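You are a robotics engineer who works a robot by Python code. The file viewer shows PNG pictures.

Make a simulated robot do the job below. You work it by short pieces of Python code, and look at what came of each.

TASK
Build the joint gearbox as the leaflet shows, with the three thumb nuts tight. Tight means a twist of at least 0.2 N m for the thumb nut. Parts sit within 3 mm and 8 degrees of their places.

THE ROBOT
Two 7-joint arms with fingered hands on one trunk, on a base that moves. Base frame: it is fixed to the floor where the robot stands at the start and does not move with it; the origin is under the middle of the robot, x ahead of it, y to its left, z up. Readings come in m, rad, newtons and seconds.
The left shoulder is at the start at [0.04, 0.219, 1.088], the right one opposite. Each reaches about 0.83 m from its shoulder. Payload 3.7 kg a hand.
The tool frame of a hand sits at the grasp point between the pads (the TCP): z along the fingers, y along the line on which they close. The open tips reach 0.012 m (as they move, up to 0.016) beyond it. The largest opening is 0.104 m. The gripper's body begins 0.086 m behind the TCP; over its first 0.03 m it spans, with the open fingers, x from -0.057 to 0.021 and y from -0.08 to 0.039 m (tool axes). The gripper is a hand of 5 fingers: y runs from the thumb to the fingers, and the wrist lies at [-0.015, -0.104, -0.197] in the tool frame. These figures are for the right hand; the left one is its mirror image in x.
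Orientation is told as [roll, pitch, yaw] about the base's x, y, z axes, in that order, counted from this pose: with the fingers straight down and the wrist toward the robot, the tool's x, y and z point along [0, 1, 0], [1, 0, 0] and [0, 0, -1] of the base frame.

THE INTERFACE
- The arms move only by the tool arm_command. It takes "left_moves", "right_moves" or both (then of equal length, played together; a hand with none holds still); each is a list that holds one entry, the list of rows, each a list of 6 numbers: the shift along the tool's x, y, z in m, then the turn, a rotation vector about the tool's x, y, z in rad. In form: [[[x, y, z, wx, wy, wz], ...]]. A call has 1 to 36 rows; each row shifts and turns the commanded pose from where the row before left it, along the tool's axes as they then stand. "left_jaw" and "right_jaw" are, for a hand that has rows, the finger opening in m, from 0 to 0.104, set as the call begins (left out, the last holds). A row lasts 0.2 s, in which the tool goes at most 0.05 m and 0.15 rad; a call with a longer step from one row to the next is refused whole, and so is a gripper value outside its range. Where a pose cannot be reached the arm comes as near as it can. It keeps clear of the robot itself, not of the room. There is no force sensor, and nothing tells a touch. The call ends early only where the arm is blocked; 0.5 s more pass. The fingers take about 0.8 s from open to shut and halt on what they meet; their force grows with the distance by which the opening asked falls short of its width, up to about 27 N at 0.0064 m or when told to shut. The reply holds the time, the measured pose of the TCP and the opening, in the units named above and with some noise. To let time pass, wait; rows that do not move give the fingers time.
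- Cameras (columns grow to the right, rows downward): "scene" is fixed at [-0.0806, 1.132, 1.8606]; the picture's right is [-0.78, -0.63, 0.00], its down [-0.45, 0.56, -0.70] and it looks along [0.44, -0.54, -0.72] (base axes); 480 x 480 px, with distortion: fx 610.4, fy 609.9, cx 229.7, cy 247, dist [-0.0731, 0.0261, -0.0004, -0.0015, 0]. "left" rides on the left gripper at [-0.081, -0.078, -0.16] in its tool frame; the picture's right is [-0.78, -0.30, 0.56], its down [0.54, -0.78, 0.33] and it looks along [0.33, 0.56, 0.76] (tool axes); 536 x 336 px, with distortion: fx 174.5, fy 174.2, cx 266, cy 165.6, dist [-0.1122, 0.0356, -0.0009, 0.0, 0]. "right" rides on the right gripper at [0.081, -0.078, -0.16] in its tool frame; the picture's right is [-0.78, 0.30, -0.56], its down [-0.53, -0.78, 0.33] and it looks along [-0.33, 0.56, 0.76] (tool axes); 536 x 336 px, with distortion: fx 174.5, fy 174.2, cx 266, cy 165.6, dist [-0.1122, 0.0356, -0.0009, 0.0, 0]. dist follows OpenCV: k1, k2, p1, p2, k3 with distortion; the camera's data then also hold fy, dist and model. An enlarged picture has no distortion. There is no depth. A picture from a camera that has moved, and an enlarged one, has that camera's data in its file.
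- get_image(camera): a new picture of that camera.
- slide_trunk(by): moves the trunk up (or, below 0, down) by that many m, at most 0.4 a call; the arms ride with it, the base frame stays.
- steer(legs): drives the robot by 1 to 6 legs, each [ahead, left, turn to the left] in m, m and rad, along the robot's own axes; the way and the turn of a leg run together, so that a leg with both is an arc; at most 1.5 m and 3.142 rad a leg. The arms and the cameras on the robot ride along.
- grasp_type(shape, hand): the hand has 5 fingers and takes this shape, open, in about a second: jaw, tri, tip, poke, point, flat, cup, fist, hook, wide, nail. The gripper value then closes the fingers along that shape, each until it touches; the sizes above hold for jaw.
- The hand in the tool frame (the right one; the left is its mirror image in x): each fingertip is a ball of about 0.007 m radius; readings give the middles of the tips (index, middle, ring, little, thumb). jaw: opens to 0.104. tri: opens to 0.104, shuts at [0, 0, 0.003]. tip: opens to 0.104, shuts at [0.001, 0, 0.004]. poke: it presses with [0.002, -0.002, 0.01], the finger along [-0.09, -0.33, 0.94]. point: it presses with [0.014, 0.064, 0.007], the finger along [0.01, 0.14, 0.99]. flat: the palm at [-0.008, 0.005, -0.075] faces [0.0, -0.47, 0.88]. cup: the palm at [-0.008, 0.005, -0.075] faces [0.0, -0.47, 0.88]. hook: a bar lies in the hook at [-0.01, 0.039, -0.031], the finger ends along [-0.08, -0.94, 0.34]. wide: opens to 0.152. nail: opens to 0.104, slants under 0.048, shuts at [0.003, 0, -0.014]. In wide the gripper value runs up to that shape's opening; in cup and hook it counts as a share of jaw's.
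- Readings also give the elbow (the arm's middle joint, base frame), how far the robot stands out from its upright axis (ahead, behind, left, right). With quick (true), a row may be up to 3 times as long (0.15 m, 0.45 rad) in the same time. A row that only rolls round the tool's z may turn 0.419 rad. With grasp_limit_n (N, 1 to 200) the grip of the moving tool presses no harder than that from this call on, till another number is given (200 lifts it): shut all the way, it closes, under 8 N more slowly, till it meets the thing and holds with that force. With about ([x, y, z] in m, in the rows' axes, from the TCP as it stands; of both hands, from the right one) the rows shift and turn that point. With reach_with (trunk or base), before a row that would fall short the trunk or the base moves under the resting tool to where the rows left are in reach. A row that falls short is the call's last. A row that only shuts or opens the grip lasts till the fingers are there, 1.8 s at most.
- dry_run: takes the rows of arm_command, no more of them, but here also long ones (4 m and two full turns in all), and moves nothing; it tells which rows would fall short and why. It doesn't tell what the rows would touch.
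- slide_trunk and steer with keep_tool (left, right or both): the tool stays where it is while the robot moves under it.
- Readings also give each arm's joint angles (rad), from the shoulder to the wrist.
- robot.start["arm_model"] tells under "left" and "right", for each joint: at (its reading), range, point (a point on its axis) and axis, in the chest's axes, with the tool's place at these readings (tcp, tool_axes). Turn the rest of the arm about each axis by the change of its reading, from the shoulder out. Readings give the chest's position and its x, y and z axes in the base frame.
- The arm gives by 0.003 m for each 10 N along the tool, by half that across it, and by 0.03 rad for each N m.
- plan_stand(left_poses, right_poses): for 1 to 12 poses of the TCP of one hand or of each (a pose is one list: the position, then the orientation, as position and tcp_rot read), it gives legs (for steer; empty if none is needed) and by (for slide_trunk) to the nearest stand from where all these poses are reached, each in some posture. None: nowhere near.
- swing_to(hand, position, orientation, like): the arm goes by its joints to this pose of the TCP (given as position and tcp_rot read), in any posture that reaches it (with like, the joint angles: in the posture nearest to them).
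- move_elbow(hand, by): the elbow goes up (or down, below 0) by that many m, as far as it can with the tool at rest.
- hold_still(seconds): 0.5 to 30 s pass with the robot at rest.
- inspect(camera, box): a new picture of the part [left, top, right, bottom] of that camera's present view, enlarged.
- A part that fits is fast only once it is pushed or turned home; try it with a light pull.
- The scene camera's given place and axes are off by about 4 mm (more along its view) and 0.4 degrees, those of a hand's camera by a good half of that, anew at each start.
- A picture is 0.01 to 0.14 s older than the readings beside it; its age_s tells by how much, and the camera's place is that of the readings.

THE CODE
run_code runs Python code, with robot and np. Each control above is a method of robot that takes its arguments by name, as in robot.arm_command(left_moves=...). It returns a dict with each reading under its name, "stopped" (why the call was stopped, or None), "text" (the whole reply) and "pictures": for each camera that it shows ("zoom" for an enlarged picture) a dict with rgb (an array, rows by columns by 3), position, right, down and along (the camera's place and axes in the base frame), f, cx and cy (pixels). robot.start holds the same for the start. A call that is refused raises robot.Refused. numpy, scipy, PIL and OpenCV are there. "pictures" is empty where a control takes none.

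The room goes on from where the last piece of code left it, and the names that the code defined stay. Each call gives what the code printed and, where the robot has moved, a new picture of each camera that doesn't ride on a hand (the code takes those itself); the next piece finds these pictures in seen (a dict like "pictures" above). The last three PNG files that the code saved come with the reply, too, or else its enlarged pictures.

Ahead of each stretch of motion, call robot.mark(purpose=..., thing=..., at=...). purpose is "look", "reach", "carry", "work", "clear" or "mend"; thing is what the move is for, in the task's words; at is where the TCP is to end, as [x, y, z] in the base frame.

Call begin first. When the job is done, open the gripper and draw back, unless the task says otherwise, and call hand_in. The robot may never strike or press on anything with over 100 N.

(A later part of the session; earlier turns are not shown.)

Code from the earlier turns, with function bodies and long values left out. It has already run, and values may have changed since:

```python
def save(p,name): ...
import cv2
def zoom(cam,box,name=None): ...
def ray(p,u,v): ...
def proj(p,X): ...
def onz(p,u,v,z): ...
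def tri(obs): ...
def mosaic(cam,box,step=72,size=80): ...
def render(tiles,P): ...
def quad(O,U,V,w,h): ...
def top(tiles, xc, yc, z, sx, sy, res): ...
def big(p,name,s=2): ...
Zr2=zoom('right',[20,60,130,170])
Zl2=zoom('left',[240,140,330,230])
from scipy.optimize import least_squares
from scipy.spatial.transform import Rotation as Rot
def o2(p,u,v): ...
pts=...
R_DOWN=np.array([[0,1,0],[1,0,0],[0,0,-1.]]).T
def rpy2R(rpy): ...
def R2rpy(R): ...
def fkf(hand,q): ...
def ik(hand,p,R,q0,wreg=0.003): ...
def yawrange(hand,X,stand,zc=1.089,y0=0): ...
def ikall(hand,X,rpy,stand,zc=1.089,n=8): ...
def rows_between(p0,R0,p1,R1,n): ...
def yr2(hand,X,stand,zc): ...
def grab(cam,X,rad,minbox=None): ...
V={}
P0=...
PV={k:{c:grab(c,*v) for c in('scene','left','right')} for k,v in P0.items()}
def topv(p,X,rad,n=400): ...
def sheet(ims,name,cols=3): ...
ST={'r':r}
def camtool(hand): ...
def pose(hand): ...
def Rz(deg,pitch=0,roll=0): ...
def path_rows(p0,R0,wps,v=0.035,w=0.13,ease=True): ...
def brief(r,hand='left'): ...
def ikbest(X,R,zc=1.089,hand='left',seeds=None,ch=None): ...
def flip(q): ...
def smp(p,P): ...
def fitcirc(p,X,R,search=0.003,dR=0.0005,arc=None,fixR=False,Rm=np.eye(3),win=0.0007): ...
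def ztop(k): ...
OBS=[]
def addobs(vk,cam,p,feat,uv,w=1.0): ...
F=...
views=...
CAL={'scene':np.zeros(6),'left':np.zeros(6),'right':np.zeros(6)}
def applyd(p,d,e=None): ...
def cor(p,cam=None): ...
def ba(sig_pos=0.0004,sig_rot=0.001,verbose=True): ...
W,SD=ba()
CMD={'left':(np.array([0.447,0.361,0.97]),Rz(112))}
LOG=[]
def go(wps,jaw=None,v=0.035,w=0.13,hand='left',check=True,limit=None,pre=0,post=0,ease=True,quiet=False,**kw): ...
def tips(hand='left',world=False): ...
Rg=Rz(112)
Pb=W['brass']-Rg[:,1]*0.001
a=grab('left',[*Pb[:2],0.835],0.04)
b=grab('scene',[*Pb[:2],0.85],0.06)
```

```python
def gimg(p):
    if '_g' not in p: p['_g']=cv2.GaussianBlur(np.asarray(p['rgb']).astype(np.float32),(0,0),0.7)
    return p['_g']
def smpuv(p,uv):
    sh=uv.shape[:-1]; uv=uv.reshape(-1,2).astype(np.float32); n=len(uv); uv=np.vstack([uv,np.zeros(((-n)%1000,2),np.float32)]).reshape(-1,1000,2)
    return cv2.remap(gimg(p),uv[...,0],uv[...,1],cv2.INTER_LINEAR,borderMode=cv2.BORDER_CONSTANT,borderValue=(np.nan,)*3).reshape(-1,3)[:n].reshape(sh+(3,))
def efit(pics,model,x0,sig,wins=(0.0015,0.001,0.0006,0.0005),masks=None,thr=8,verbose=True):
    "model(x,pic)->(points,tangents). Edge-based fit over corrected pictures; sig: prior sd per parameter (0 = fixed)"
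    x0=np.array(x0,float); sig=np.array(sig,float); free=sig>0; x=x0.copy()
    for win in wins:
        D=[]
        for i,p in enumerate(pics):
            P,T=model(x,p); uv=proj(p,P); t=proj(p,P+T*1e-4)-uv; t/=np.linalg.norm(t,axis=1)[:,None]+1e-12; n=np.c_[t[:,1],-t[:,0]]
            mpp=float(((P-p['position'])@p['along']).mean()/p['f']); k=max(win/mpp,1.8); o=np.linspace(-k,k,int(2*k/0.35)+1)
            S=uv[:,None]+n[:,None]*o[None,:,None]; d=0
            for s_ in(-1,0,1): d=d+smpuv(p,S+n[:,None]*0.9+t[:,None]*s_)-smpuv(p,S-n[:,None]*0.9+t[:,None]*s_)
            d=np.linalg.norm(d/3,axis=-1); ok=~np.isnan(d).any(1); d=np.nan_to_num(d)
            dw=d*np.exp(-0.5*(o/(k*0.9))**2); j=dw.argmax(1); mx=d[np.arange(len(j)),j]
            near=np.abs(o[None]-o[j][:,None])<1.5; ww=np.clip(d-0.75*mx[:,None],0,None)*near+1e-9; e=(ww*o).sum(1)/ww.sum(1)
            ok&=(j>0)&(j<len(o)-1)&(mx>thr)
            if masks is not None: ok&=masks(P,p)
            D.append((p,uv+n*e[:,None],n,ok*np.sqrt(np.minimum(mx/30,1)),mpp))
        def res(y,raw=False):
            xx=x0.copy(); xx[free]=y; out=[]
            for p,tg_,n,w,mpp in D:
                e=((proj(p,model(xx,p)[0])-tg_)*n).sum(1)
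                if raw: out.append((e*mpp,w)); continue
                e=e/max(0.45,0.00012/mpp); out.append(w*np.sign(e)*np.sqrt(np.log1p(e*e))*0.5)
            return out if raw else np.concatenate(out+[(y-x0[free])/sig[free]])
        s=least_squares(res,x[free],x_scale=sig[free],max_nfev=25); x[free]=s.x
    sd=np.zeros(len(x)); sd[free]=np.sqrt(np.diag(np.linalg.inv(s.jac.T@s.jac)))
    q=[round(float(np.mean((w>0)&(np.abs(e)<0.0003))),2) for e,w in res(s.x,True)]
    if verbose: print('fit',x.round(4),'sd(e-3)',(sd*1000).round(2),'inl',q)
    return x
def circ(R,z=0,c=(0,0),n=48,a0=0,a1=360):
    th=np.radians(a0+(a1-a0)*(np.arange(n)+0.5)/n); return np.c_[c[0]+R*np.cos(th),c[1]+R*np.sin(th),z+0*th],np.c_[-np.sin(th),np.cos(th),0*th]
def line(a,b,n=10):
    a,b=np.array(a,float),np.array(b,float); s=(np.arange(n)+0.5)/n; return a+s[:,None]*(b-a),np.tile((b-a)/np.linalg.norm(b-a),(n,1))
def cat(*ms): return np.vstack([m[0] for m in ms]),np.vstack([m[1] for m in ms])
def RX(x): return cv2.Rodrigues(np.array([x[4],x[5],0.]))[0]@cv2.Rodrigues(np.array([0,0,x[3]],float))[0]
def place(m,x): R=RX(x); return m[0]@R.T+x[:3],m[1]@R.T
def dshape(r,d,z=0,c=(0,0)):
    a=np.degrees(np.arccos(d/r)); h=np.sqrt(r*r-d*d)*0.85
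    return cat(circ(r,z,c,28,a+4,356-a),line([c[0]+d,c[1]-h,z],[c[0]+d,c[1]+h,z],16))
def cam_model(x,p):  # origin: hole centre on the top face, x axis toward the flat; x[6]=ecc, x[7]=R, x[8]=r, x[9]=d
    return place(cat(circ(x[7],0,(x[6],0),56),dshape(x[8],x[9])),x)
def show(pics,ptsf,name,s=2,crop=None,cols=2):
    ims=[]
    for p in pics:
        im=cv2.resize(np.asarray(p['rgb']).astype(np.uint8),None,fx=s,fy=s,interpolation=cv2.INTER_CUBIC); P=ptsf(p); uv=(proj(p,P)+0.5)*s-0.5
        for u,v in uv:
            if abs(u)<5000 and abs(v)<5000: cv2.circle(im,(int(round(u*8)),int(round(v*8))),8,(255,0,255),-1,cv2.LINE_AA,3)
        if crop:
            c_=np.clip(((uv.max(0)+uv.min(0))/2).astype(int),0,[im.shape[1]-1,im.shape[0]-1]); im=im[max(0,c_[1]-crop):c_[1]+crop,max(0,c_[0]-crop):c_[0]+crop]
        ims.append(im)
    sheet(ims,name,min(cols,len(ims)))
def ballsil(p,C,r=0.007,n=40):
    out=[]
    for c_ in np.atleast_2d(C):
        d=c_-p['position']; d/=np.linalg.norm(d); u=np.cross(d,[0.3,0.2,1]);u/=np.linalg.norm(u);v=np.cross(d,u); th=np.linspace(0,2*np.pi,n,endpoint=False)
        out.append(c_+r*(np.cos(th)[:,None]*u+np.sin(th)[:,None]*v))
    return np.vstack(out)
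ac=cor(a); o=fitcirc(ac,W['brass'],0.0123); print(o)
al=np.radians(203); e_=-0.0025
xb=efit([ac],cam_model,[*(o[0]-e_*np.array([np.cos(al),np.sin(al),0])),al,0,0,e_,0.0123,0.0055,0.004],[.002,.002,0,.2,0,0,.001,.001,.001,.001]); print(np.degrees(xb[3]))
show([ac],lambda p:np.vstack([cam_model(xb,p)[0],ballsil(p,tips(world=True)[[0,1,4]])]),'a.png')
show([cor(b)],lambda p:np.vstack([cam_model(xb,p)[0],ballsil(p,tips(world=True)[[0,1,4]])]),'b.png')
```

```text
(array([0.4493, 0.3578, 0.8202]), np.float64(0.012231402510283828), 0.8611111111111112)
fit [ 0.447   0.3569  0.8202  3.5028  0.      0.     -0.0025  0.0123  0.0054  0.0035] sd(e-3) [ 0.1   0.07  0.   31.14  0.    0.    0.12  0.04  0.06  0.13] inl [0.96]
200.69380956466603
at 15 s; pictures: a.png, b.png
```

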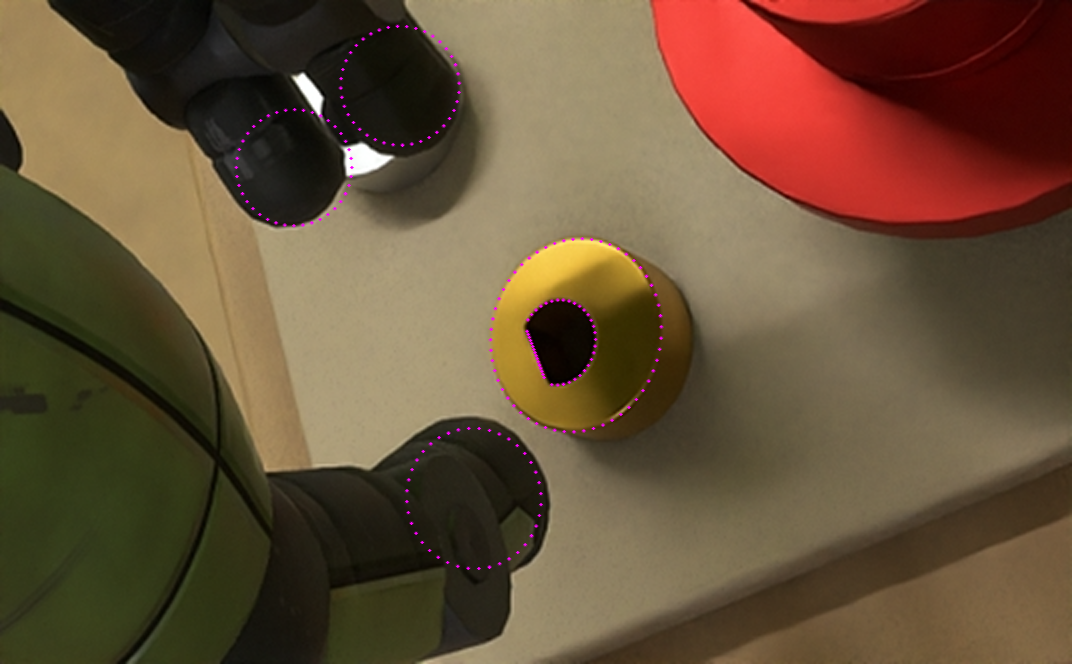

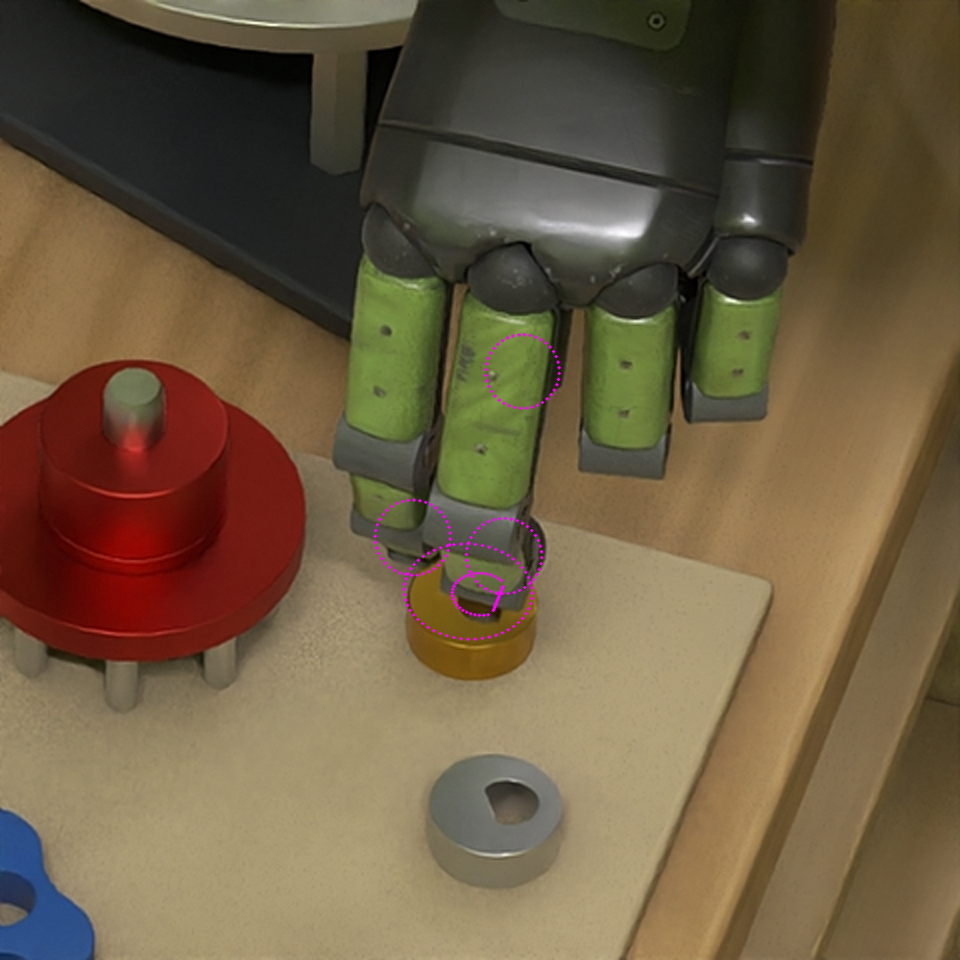

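```python
a2=grab('left',[*Pb[:2],0.835],0.04); print(a['position'],a2['position'],a['along'],a2['along'],a['age_s'],a2['age_s'])
ac2=cor(a2); print(fitcirc(ac2,W['brass'],0.0123))
pm,Rm_=pose('left'); print('cam in tool',Rm_.T@(a2['position']-pm),Rm_.T@(a['position']-pm))
PV4={k:grab('left',*v) for k,v in P0.items()}
for k,(X,R) in F.items():
    o=fitcirc(cor(PV4[k]),W[k],R,search=0.004,dR=0.0003)
    if o: print(k,((o[0]-W[k])*1000).round(2),round(o[1]*1000,2),round(o[2],2))
save(robot.get_image(camera='left')['pictures']['left'],'a.png')
```

```text
[0.5528 0.3129 1.0188] [0.5528 0.3129 1.0188] [-0.5199  0.3904 -0.7598] [-0.5199  0.3904 -0.7598] 0.087 0.087
(array([0.4493, 0.3578, 0.8202]), np.float64(0.012227100454700775), 0.8888888888888888)
cam in tool [-0.0814 -0.0791 -0.1587] [-0.0814 -0.0791 -0.1587]
brass [ 1.56 -0.91  0.  ] 12.2 0.82
steel [ 3.82 -0.97  0.  ] 12.05 0.29
knob [ 1.78 -1.45  0.  ] 21.32 0.67
washer [ 0.35 -1.34  0.  ] 18.19 1.0
blue [ 1.18 -1.63  0.  ] 13.0 1.0
orange [ 0.71 -1.83  0.  ] 12.95 1.0
hub [ 1.11 -1.04  0.  ] 32.53 0.75
nut0 [ 0.68 -1.35  0.  ] 3.31 1.0
at 15 s; pictures: a.png
```

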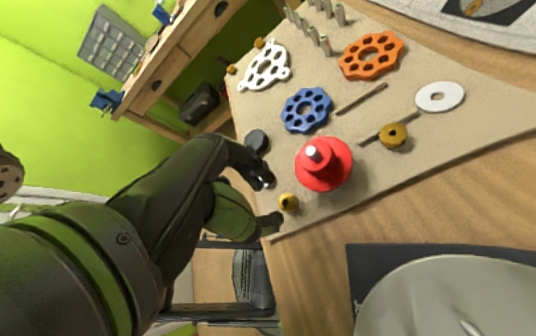

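```python
def addview(vk,cam,pics):
    for k,(X,R) in F.items():
        if k not in pics: continue
        p=pics[k]; pc=cor(p,cam); o=fitcirc(pc,W[k],R,search=0.003,dR=0.0003)
        if o and o[2]>0.7 and abs(o[1]-R)<0.0007:
            addobs(vk,cam,p,k,proj(pc,o[0]))
            if k in('blue','orange'):
                for j in range(8):
                    if k+str(j) not in W: continue
                    o2_=fitcirc(pc,W[k+str(j)]+o[0]-W[k],0.0065,search=0.001,dR=0)
                    if o2_ is not None and o2_[2]>0.6 and abs(o2_[1]-0.0065)<0.0005: addobs(vk,cam,p,k+str(j),proj(pc,o2_[0]),0.5)
addview('l4','left',PV4)
W,SD=ba(0.0008,0.002)
print({k:W[k].round(4) for k in('brass','steel','washer','shaft','hub')})
Rc4=np.stack([a2['right'],a2['down'],a2['along']],1); print(Rm_.T@Rc4)
RCL=np.array([[-0.7754,0.536,0.334],[-0.2984,-0.777,0.5542],[0.5566,0.3302,0.7624]]); U_,_,V_=np.linalg.svd(RCL); RCL=U_@V_; TCL=np.array([-0.081,-0.078,-0.16])
print(np.degrees(Rot.from_matrix(Rc4@RCL.T@CMD['left'][1].T).as_rotvec()), a2['position']-Rc4@RCL.T@TCL-CMD['left'][0])
```

```text
s 38 rms mm 0.123 max 0.5 p0
r0 28 rms mm 0.192 max 0.94 p8
l0 37 rms mm 0.166 max 0.55 brass
l1 23 rms mm 0.05 max 0.14 orange0
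r1 35 rms mm 0.145 max 0.58 C
l3 24 rms mm 0.056 max 0.23 brass
l4 22 rms mm 0.032 max 0.09 hub
scene [ 1.3 -0.9 -3.2  1.8 -0.9 -2.7] sd [2.2 2.2 3.2 1.7 1.7 2. ]
left [ 0.2 -0.7  1.7  1.9 -1.6 -0.5] sd [1.  0.8 1.1 1.8 1.5 1.8]
right [ 0.8 -0.4 -0.1 -5.5  2.3  3.7] sd [1.1 1.  1.2 2.  1.9 2.2]
l0 [-0.1  -0.04 -0.94  0.01  0.13  0.15]
l1 [ 0.16  0.02 -0.42 -0.54  0.16 -0.17]
l3 [ 0.33 -0.17  0.54  0.44  0.4  -0.25]
l4 [-0.41  0.32  0.63  0.18  0.52  0.22]
r0 [ 0.43 -1.16  0.36  0.17  0.31 -0.46]
r1 [-0.36  1.1  -0.25 -0.51  0.14 -1.2 ]
{'brass': array([0.448 , 0.3587, 0.8192]), 'steel': array([0.4135, 0.3974, 0.8188]), 'washer': array([0.6289, 0.4501, 0.8135]), 'shaft': array([0.5931, 0.2256, 0.8926]), 'hub': array([0.5028, 0.3945, 0.8381])}
[[-0.7768  0.5339  0.3341]
 [-0.2952 -0.7774  0.5555]
 [ 0.5562  0.3329  0.7615]]
[ 0.0588  0.2449 -0.0914] [-0.0002 -0.0026 -0.0027]
at 15 s; pictures: none, as the robot has not moved
```

```python
CAL_b={k:v.copy() for k,v in CAL.items()}
W2,SD2=ba(0.00002,0.00005)
print({k:W2[k].round(4) for k in('brass','steel','washer','shaft','hub')})
CAL_tight={k:v.copy() for k,v in CAL.items()}; CAL.update(CAL_b)
```

```text
s 38 rms mm 0.171 max 0.62 shaft
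r0 28 rms mm 0.451 max 1.81 p8
l0 37 rms mm 0.291 max 0.99 p4
l1 23 rms mm 0.344 max 0.62 washer
r1 35 rms mm 0.229 max 0.65 washer
l3 24 rms mm 0.2 max 0.59 steel
l4 22 rms mm 0.169 max 0.61 brass
scene [-7.6  3.1 -4.9  5.1  6.2 -0.7] sd [1.8 1.9 1.3 1.3 1.3 0.8]
left [-2.5 -1.6  2.3  0.5  4.9  1.9] sd [0.8 0.5 1.  0.6 0.5 0.5]
right [-2.3 -0.2 -2.6 -8.7  9.5  7.1] sd [0.8 0.6 1.1 1.  1.  0.5]
l0 [-0.02  0.03 -0.01  0.08  0.06  0.06]
l1 [ 0.02 -0.03  0.   -0.08 -0.06 -0.04]
l3 [ 0.02 -0.01 -0.   -0.01 -0.03 -0.03]
l4 [-0.02  0.    0.    0.01  0.03  0.01]
r0 [ 0.02 -0.03  0.   -0.1  -0.07 -0.05]
r1 [-0.02  0.03 -0.    0.1   0.07  0.05]
{'brass': array([0.4473, 0.3587, 0.8203]), 'steel': array([0.4129, 0.3975, 0.8199]), 'washer': array([0.6282, 0.4493, 0.8145]), 'shaft': array([0.5904, 0.2258, 0.8957]), 'hub': array([0.5021, 0.3944, 0.8392])}
at 15 s; pictures: none, as the robot has not moved
```

```python
def toolfromcam(p):
    "p: uncorrected (or pose-corrected) left picture -> tool pose"
    Rc=np.stack([p['right'],p['down'],p['along']],1); U,_,Vt=np.linalg.svd(Rc); R=U@Vt@RCL.T; return p['position']-R@TCL,R
def resect(pics,static,cam='left',sp=0.001,sr=0.003,wins=(0.002,0.001,0.0006,0.0005),masks=None,verbose=True):
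    "pics: raw pictures from one pose. static(p)->(points,tangents) in the world. Returns pose correction e"
    pcs=[cor(p,cam) for p in pics]; c0=pcs[0]['position']; cache={}
    def model(x,p):
        if id(p) not in cache: cache[id(p)]=static(p)
        P,T=cache[id(p)]; Rr=cv2.Rodrigues(np.array(x[3:6]))[0]; return (P-c0-x[:3])@Rr+c0,T@Rr
    return efit(pcs,model,np.zeros(6),[sp]*3+[sr]*3,wins=wins,masks=masks,verbose=verbose)
def fix(p,e,cam=None): return applyd(p,CAL[cam or p['cam']],e)
def toolpose(p,e): return toolfromcam(applyd(p,np.zeros(6),e))
def rel(dp,R=None):
    p,R0c=CMD['left']; return (p+np.array(dp,float),R0c if R is None else R)
est,Re=toolpose(a2,np.array([-0.41,0.32,0.63,0.18,0.52,0.22])*1e-3); print(est)
tgt=W['brass']-Rg[:,1]*0.001; tgt[2]=0.8215
go([rel(tgt-est)],v=0.02); print(tips())
a=grab('left',[*tgt[:2],0.82],0.035); PV5={k:grab('left',*P0[k]) for k in('hub','blue','orange','washer','nut0')}
def circs(keys):
    ms=[]
    for k in keys:
        ms.append(circ(RAD[k],W[k][2],W[k][:2],48))
        if k in('blue','orange'): ms+=[circ(0.0065,W[k][2],W[k+str(j)][:2],12) for j in range(8)]
    return cat(*ms)
RAD={'brass':0.01225,'steel':0.01225,'knob':0.0215,'washer':0.0183,'blue':0.013,'orange':0.013,'hub':0.0326,'nut0':0.0033}
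def resect_tray(pv,**kw):
    ks=list(pv); pics=[dict(pv[k],key=k) for k in ks]; return resect(pics,lambda p:circs([p['key']]),**kw)
e=resect_tray(PV5); est,Re=toolpose(a,e); print('true',est,'target',tgt,np.degrees(R2rpy(Re)))
af=fix(a,e); print(fitcirc(af,W['brass'],0.01225))
show([af],lambda p:np.vstack([circs(['brass'])[0],ballsil(p,(est+tips()@Re.T)[[0,1,4]])]),'a.png')
```

```text
[0.4474 0.3555 0.86  ]
t 16.0 n 2 stop None pos [0.4493 0.3602 0.8226] err mm [ 0.2  0.2 -0.9] rot err [-0.11  0.27 -0.22] w 0.034 q [ 1.95  0.4  -2.28  1.87 -1.3   1.61  0.07]
[[-0.0091  0.0242  0.004 ]
 [ 0.0094  0.0241  0.0039]
 [ 0.0246 -0.006  -0.0551]
 [ 0.0359 -0.008  -0.0624]
 [-0.0001 -0.0252  0.003 ]]
fit [ 0.001   0.0002  0.0002 -0.0011  0.0017  0.0013] sd(e-3) [0.13 0.08 0.12 0.51 0.52 0.36] inl [0.79, 0.96, 1.0, 1.0, 1.0]
true [0.4488 0.3591 0.8217] target [0.4484 0.3577 0.8215] [  0.2415  -0.1793 111.9347]
(array([0.448 , 0.3587, 0.8192]), np.float64(0.012197884971461332), 0.8611111111111112)
at 16 s; pictures: scene, a.png
```

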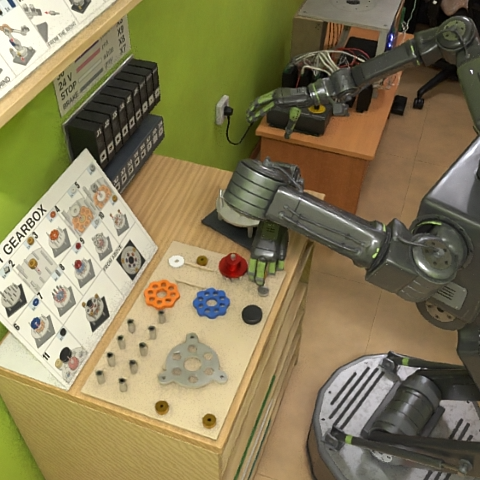

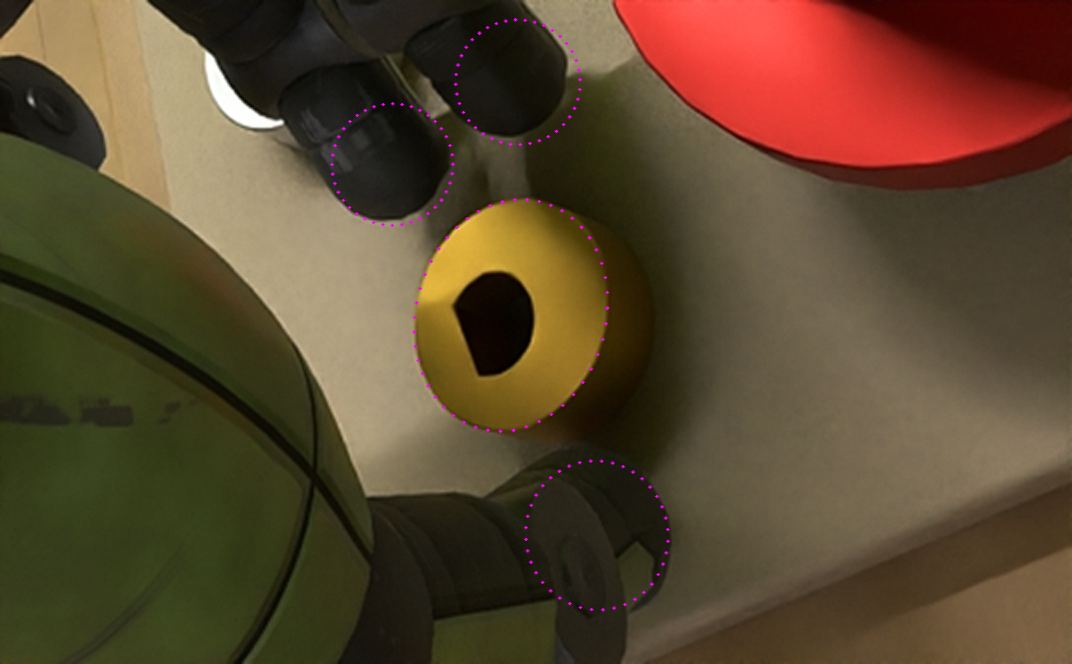

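```python
go([],jaw=0.0,limit=10,post=1); print(tips())
a=grab('left',[*tgt[:2],0.82],0.035); big(a,'a.png')
```

```text
t 17.5 n 1 stop None pos [0.4486 0.3587 0.8243] err mm [-0.5 -1.3  0.8] rot err [-0.11  0.27 -0.22] w 0.0173 q [ 1.96  0.4  -2.28  1.87 -1.3   1.61  0.07]
[[-0.0085  0.0139  0.0044]
 [ 0.0095  0.0135  0.0036]
 [ 0.025  -0.007  -0.0595]
 [ 0.0366 -0.0079 -0.0651]
 [ 0.0004 -0.0174  0.003 ]]
at 18 s; pictures: scene, a.png
```

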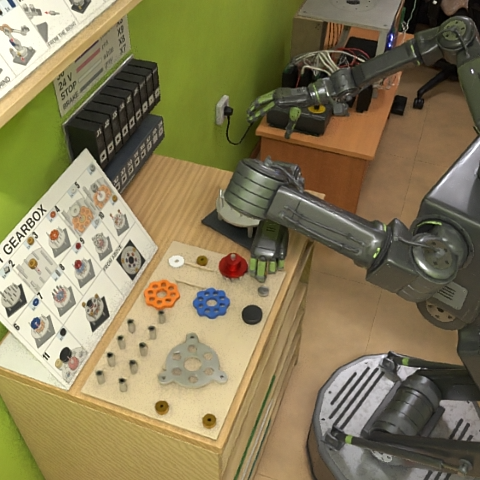

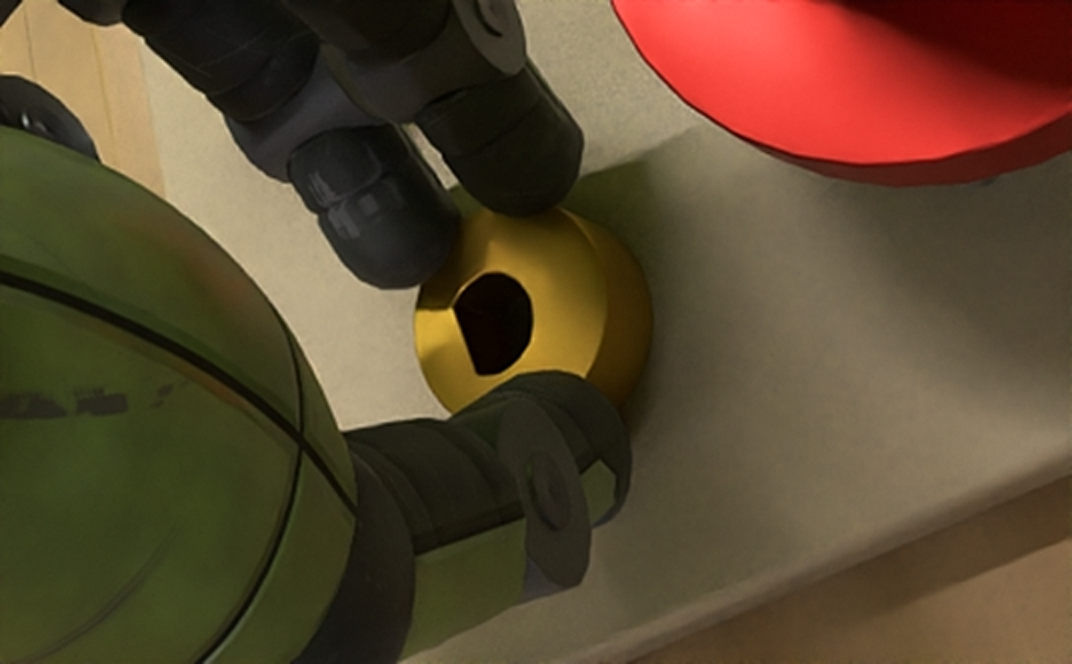

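```python
robot.mark(purpose='carry',thing='brass cam',at=[0.593,0.223,0.915])
go([rel([0,0,0.03])],v=0.012); print(tips())
a=grab('left',pose('left')[0],0.035); big(a,'a.png')
b=grab('scene',pose('left')[0],0.04); big(b,'b.png')
```

```text
t 18.8 n 4 stop None pos [0.45   0.3583 0.8527] err mm [ 0.9 -1.7 -0.8] rot err [-0.11  0.27 -0.22] w 0.0007 q [ 2.01  0.42 -2.25  1.89 -1.25  1.66  0.05]
[[-0.0093  0.0058  0.0044]
 [ 0.0091  0.0069  0.0038]
 [ 0.0254 -0.0072 -0.0542]
 [ 0.0373 -0.0082 -0.0613]
 [ 0.0004 -0.0092  0.0034]]
at 19 s; pictures: scene, a.png, b.png
```

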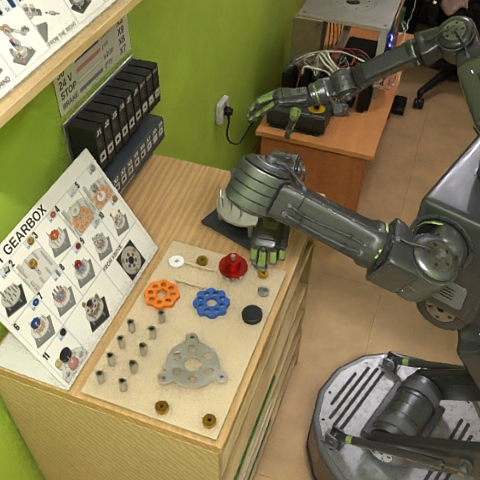

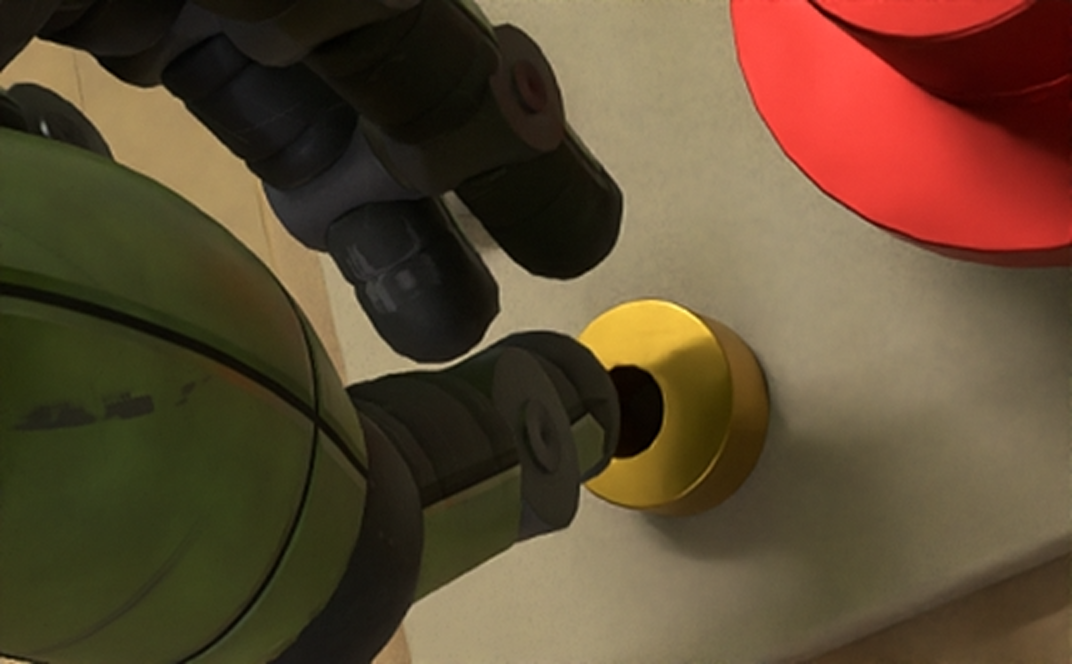

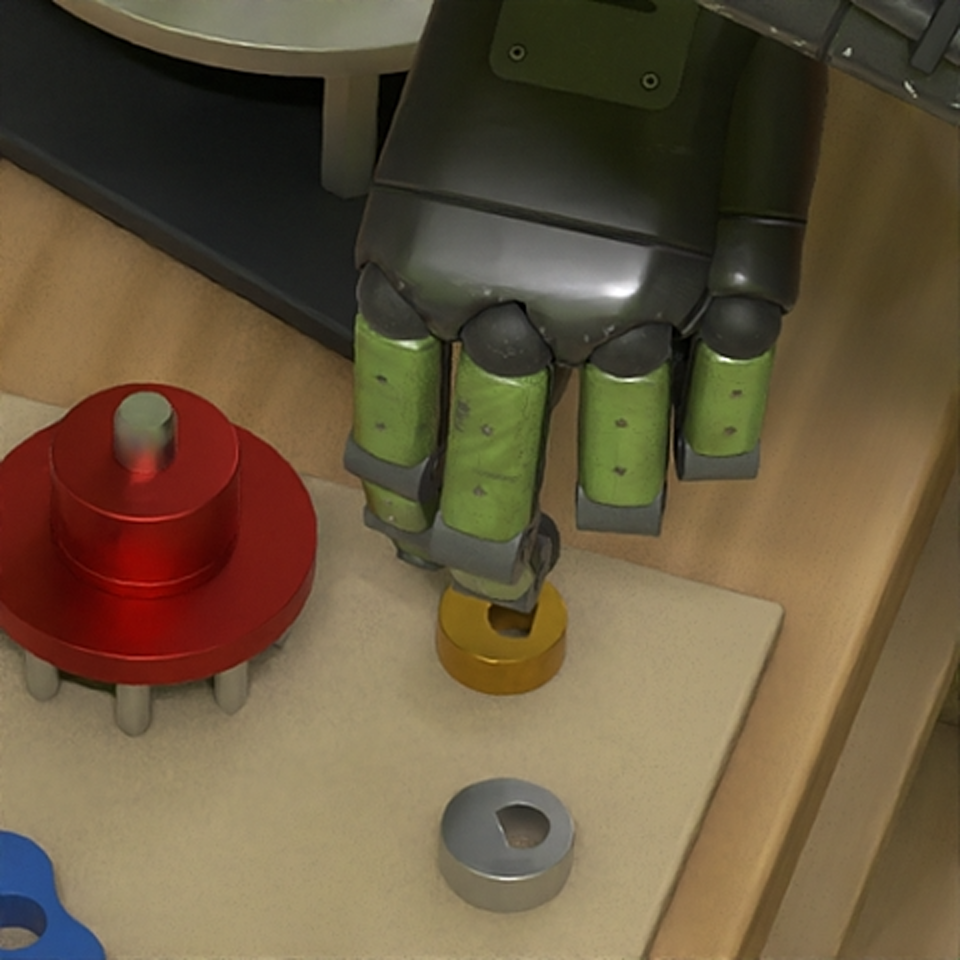

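```python
def loc_tray(keys=('hub','blue','orange','washer','nut0'),verbose=False):
    pv={k:grab('left',*P0[k]) for k in keys}; e=resect_tray(pv,verbose=verbose); est,Re=toolpose(pv[keys[0]],e)
    print('true',est.round(4),'true-cmd mm',((est-CMD['left'][0])*1000).round(1),'rot',np.degrees(Rot.from_matrix(Re@CMD['left'][1].T).as_rotvec()).round(2)); return e,est,Re
e,est,Re=loc_tray()
o=fitcirc(fix(a,e),W['brass'],0.01225); print(o)
robot.mark(purpose='mend',thing='brass cam',at=[0.448,0.358,0.8178])
tgt=o[0]-Rg[:,1]*0.0005; tgt[2]=0.8178
go([rel(tgt-est)],jaw=0.034,v=0.012,pre=2); print(tips())
e,est,Re=loc_tray(); print(tgt)
a=grab('left',[*tgt[:2],0.82],0.035); af=fix(a,e)
show([af],lambda p:np.vstack([circs(['brass'])[0],ballsil(p,(est+tips()@Re.T)[[0,1,4]])]),'a.png')
```

```text
true [0.4488 0.3582 0.8521] true-cmd mm [-0.3 -1.8 -1.4] rot [-0.02  0.19 -0.14]
(array([0.4466, 0.3549, 0.8192]), np.float64(0.01209453343528222), 0.4444444444444444)
t 21.0 n 6 stop None pos [0.4465 0.3554 0.8202] err mm [-0.6 -0.8  1. ] rot err [-0.15  0.37 -0.22] w 0.0343 q [ 1.94  0.39 -2.26  1.87 -1.3   1.61  0.08]
[[-0.0084  0.023   0.0047]
 [ 0.0095  0.0236  0.0038]
 [ 0.0254 -0.0072 -0.0542]
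 [ 0.0373 -0.0082 -0.0613]
 [ 0.0004 -0.0247  0.0032]]
true [0.4467 0.3538 0.8196] true-cmd mm [-0.4 -2.4  0.4] rot [-0.02  0.28 -0.12]
[0.4468 0.3544 0.8178]
at 21 s; pictures: scene, a.png
```

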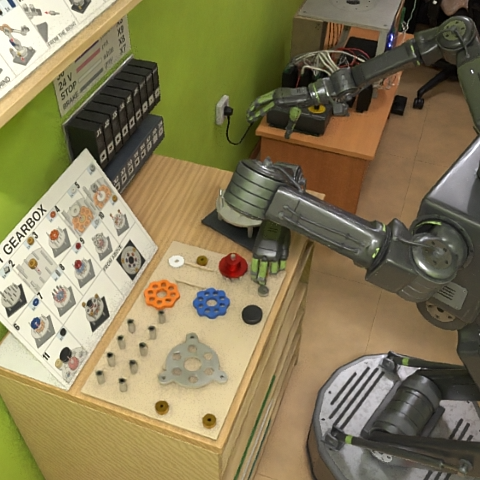

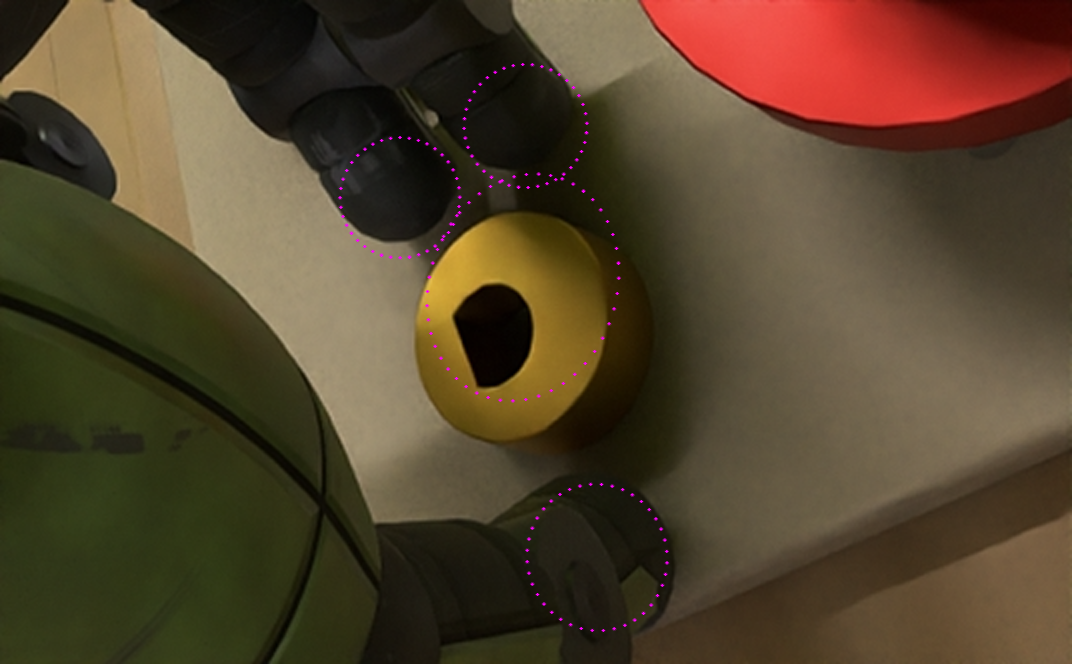

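```python
o=fitcirc(af,o[0],0.01225,search=0.002); print(o, Re.T@(o[0]-est))
for zz in(0.008,0.009,0.010):
    ob=fitcirc(af,o[0]-[0,0,zz],0.01225,search=0,arc=(-75,35),fixR=True,win=0.001); print(zz,None if ob is None else ((ob[0]-o[0])*1000).round(2))
go([rel([0,0.0005,0.0008])],jaw=0.0,limit=7,post=5); print(tips())
e,est,Re=loc_tray()
a=grab('left',[*tgt[:2],0.82],0.035); af=fix(a,e); big(a,'a.png')
o=fitcirc(af,o[0],0.01225,search=0.002); print(o, Re.T@(o[0]-est))
```

```text
(array([0.4465, 0.3546, 0.8192]), np.float64(0.01225289952471068), 0.8611111111111112) [-0.0001  0.0009  0.0004]
0.008 [ 1.18 -0.55 -8.  ]
0.009 [ 0.63 -0.34 -9.  ]
0.01 [  0.09  -0.12 -10.  ]
t 23.2 n 6 stop None pos [0.4471 0.3544 0.8206] err mm [-0.  -2.3  0.6] rot err [-0.11  0.27 -0.22] w 0.0172 q [ 1.94  0.39 -2.27  1.87 -1.3   1.61  0.08]
[[-0.0088  0.0148  0.0047]
 [ 0.0081  0.0148  0.0043]
 [ 0.0248 -0.0056 -0.064 ]
 [ 0.0362 -0.0062 -0.0702]
 [-0.0003 -0.0182  0.0031]]
true [0.4467 0.3546 0.8193] true-cmd mm [-0.4 -2.1 -0.7] rot [ 0.    0.26 -0.13]
(array([0.4466, 0.3548, 0.8192]), np.float64(0.012229711563362009), 0.6111111111111112) [0.     0.0002 0.0001]
at 23 s; pictures: scene, a.png
```

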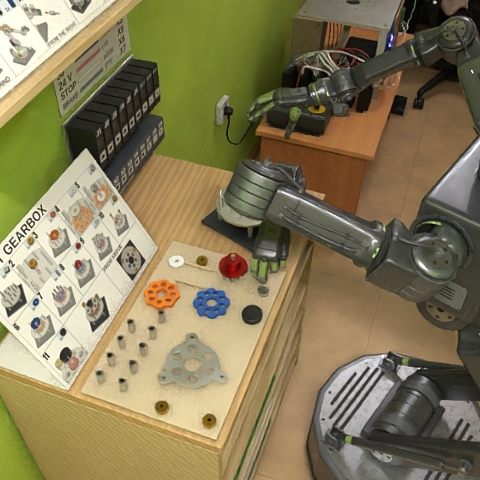

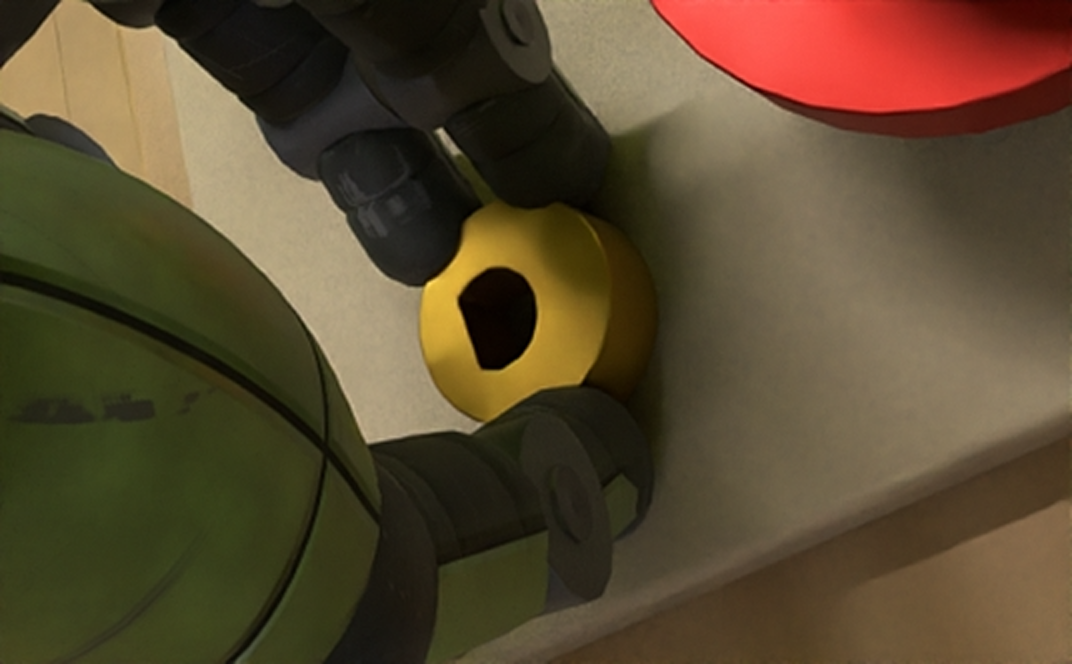

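```python
robot.mark(purpose='carry',thing='brass cam',at=[0.593,0.223,0.915])
go([rel([0,0,0.016])],v=0.006); print(tips())
e,est,Re=loc_tray()
a=grab('left',est,0.035); af=fix(a,e); big(a,'a.png')
o=fitcirc(af,est,0.01225,search=0.003); print(o, Re.T@(o[0]-est))
```

```text
t 24.5 n 4 stop None pos [0.4481 0.3573 0.8355] err mm [ 1.   0.6 -0.5] rot err [-0.15  0.37 -0.22] w 0.0172 q [ 1.97  0.41 -2.25  1.88 -1.28  1.63  0.07]
[[-0.0088  0.0148  0.0047]
 [ 0.0081  0.0148  0.0043]
 [ 0.0246 -0.0047 -0.0661]
 [ 0.0364 -0.0052 -0.0704]
 [-0.0003 -0.0182  0.0031]]
true [0.4474 0.3557 0.8348] true-cmd mm [ 0.3 -1.1 -1.2] rot [-0.01  0.3  -0.1 ]
(array([0.4475, 0.3558, 0.8348]), np.float64(0.012283136306899187), 0.5138888888888888) [-0.0001  0.0001 -0.    ]
at 24 s; pictures: scene, a.png
```

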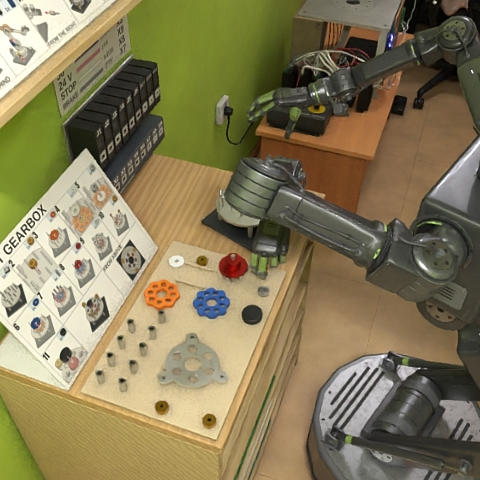

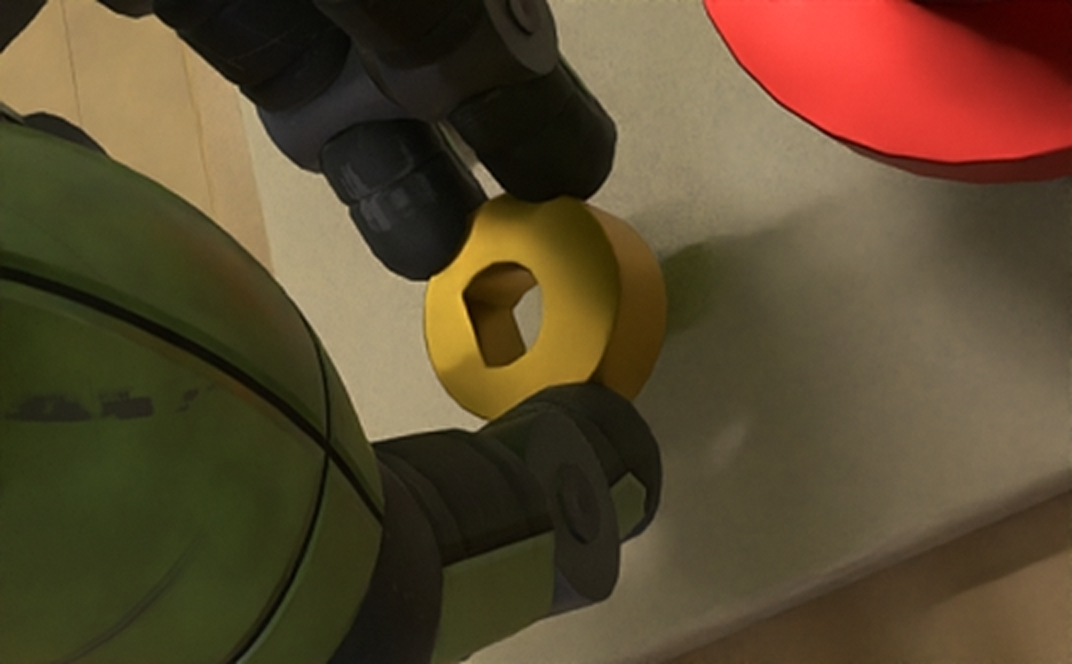

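```python
def intool(p):
    "corrected left picture expressed in the tool frame"
    q=dict(p); q.update(position=TCL.copy(),right=RCL[:,0],down=RCL[:,1],along=RCL[:,2]); return applyd(q,CAL['left'])
FL=np.diag([1.,-1,-1])  # 'upright tool frame' U: x=tool y? see below
# upright frame of the hand: axes = world axes at yaw 0 (x forward, y left, z up), origin TCP
def inhand(p):
    q=intool(p)
    for k in('position','right','down','along'): q[k]=R_DOWN@q[k]
    return q
def Hrot(R): return R@R_DOWN.T
ah=inhand(a)
al=np.radians(201-112)
xh=efit([ah],cam_model,[0.0025*np.cos(al),0.0025*np.sin(al),0,al,0,0,-0.0025,0.01225,0.0054,0.0035],[.001,.001,0,.15,0,0,0,0,0,0]); print(np.degrees(xh[3]))
show([ah],lambda p:cam_model(xh,p)[0],'a.png',crop=200)
yaw=89.5-np.degrees(xh[3]); Rp=Rz(yaw); off=CMD['left'][0]-est
hov=np.array([*W['shaft'][:2],W['shaft'][2]+0.010+0.008])-Hrot(Rp)@xh[:3]; print(yaw,hov)
robot.mark(purpose='carry',thing='brass cam',at=[float(v) for v in hov])
go([([0.452,0.345,0.915],Rz(100)),([0.52,0.28,0.955],Rz(50)),(hov+off*[0,0,1]+[-0.004,0.003,0.03],Rz(yaw+2)),(hov+off*[0,0,1],Rp)],v=0.03)
V['l5']=grab('left',[0.593,0.226,0.875],0.075); V['r5']=grab('right',[0.593,0.226,0.895],0.035); V['s5']=grab('scene',[0.593,0.226,0.885],0.07)
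big(V['l5'],'a.png');big(V['r5'],'b.png');big(V['s5'],'c.png')
```

```text
fit [ 0.0002  0.0024  0.      1.5557  0.      0.     -0.0025  0.0122  0.0054  0.0035] sd(e-3) [ 0.09  0.05  0.   33.85  0.    0.    0.    0.    0.    0.  ] inl [0.74]
89.13715158776286
0.3628484122371418 [0.5929 0.2232 0.9106]
t 28.7 n 18 stop None pos [0.593  0.2237 0.9123] err mm [0.1 0.5 0.5] rot err [ 0.17  0.34 -0.25] w 0.0172 q [ 2.    0.44 -2.04  1.8  -1.92  1.09 -1.64]
at 29 s; pictures: scene, a.png, b.png, c.png
```

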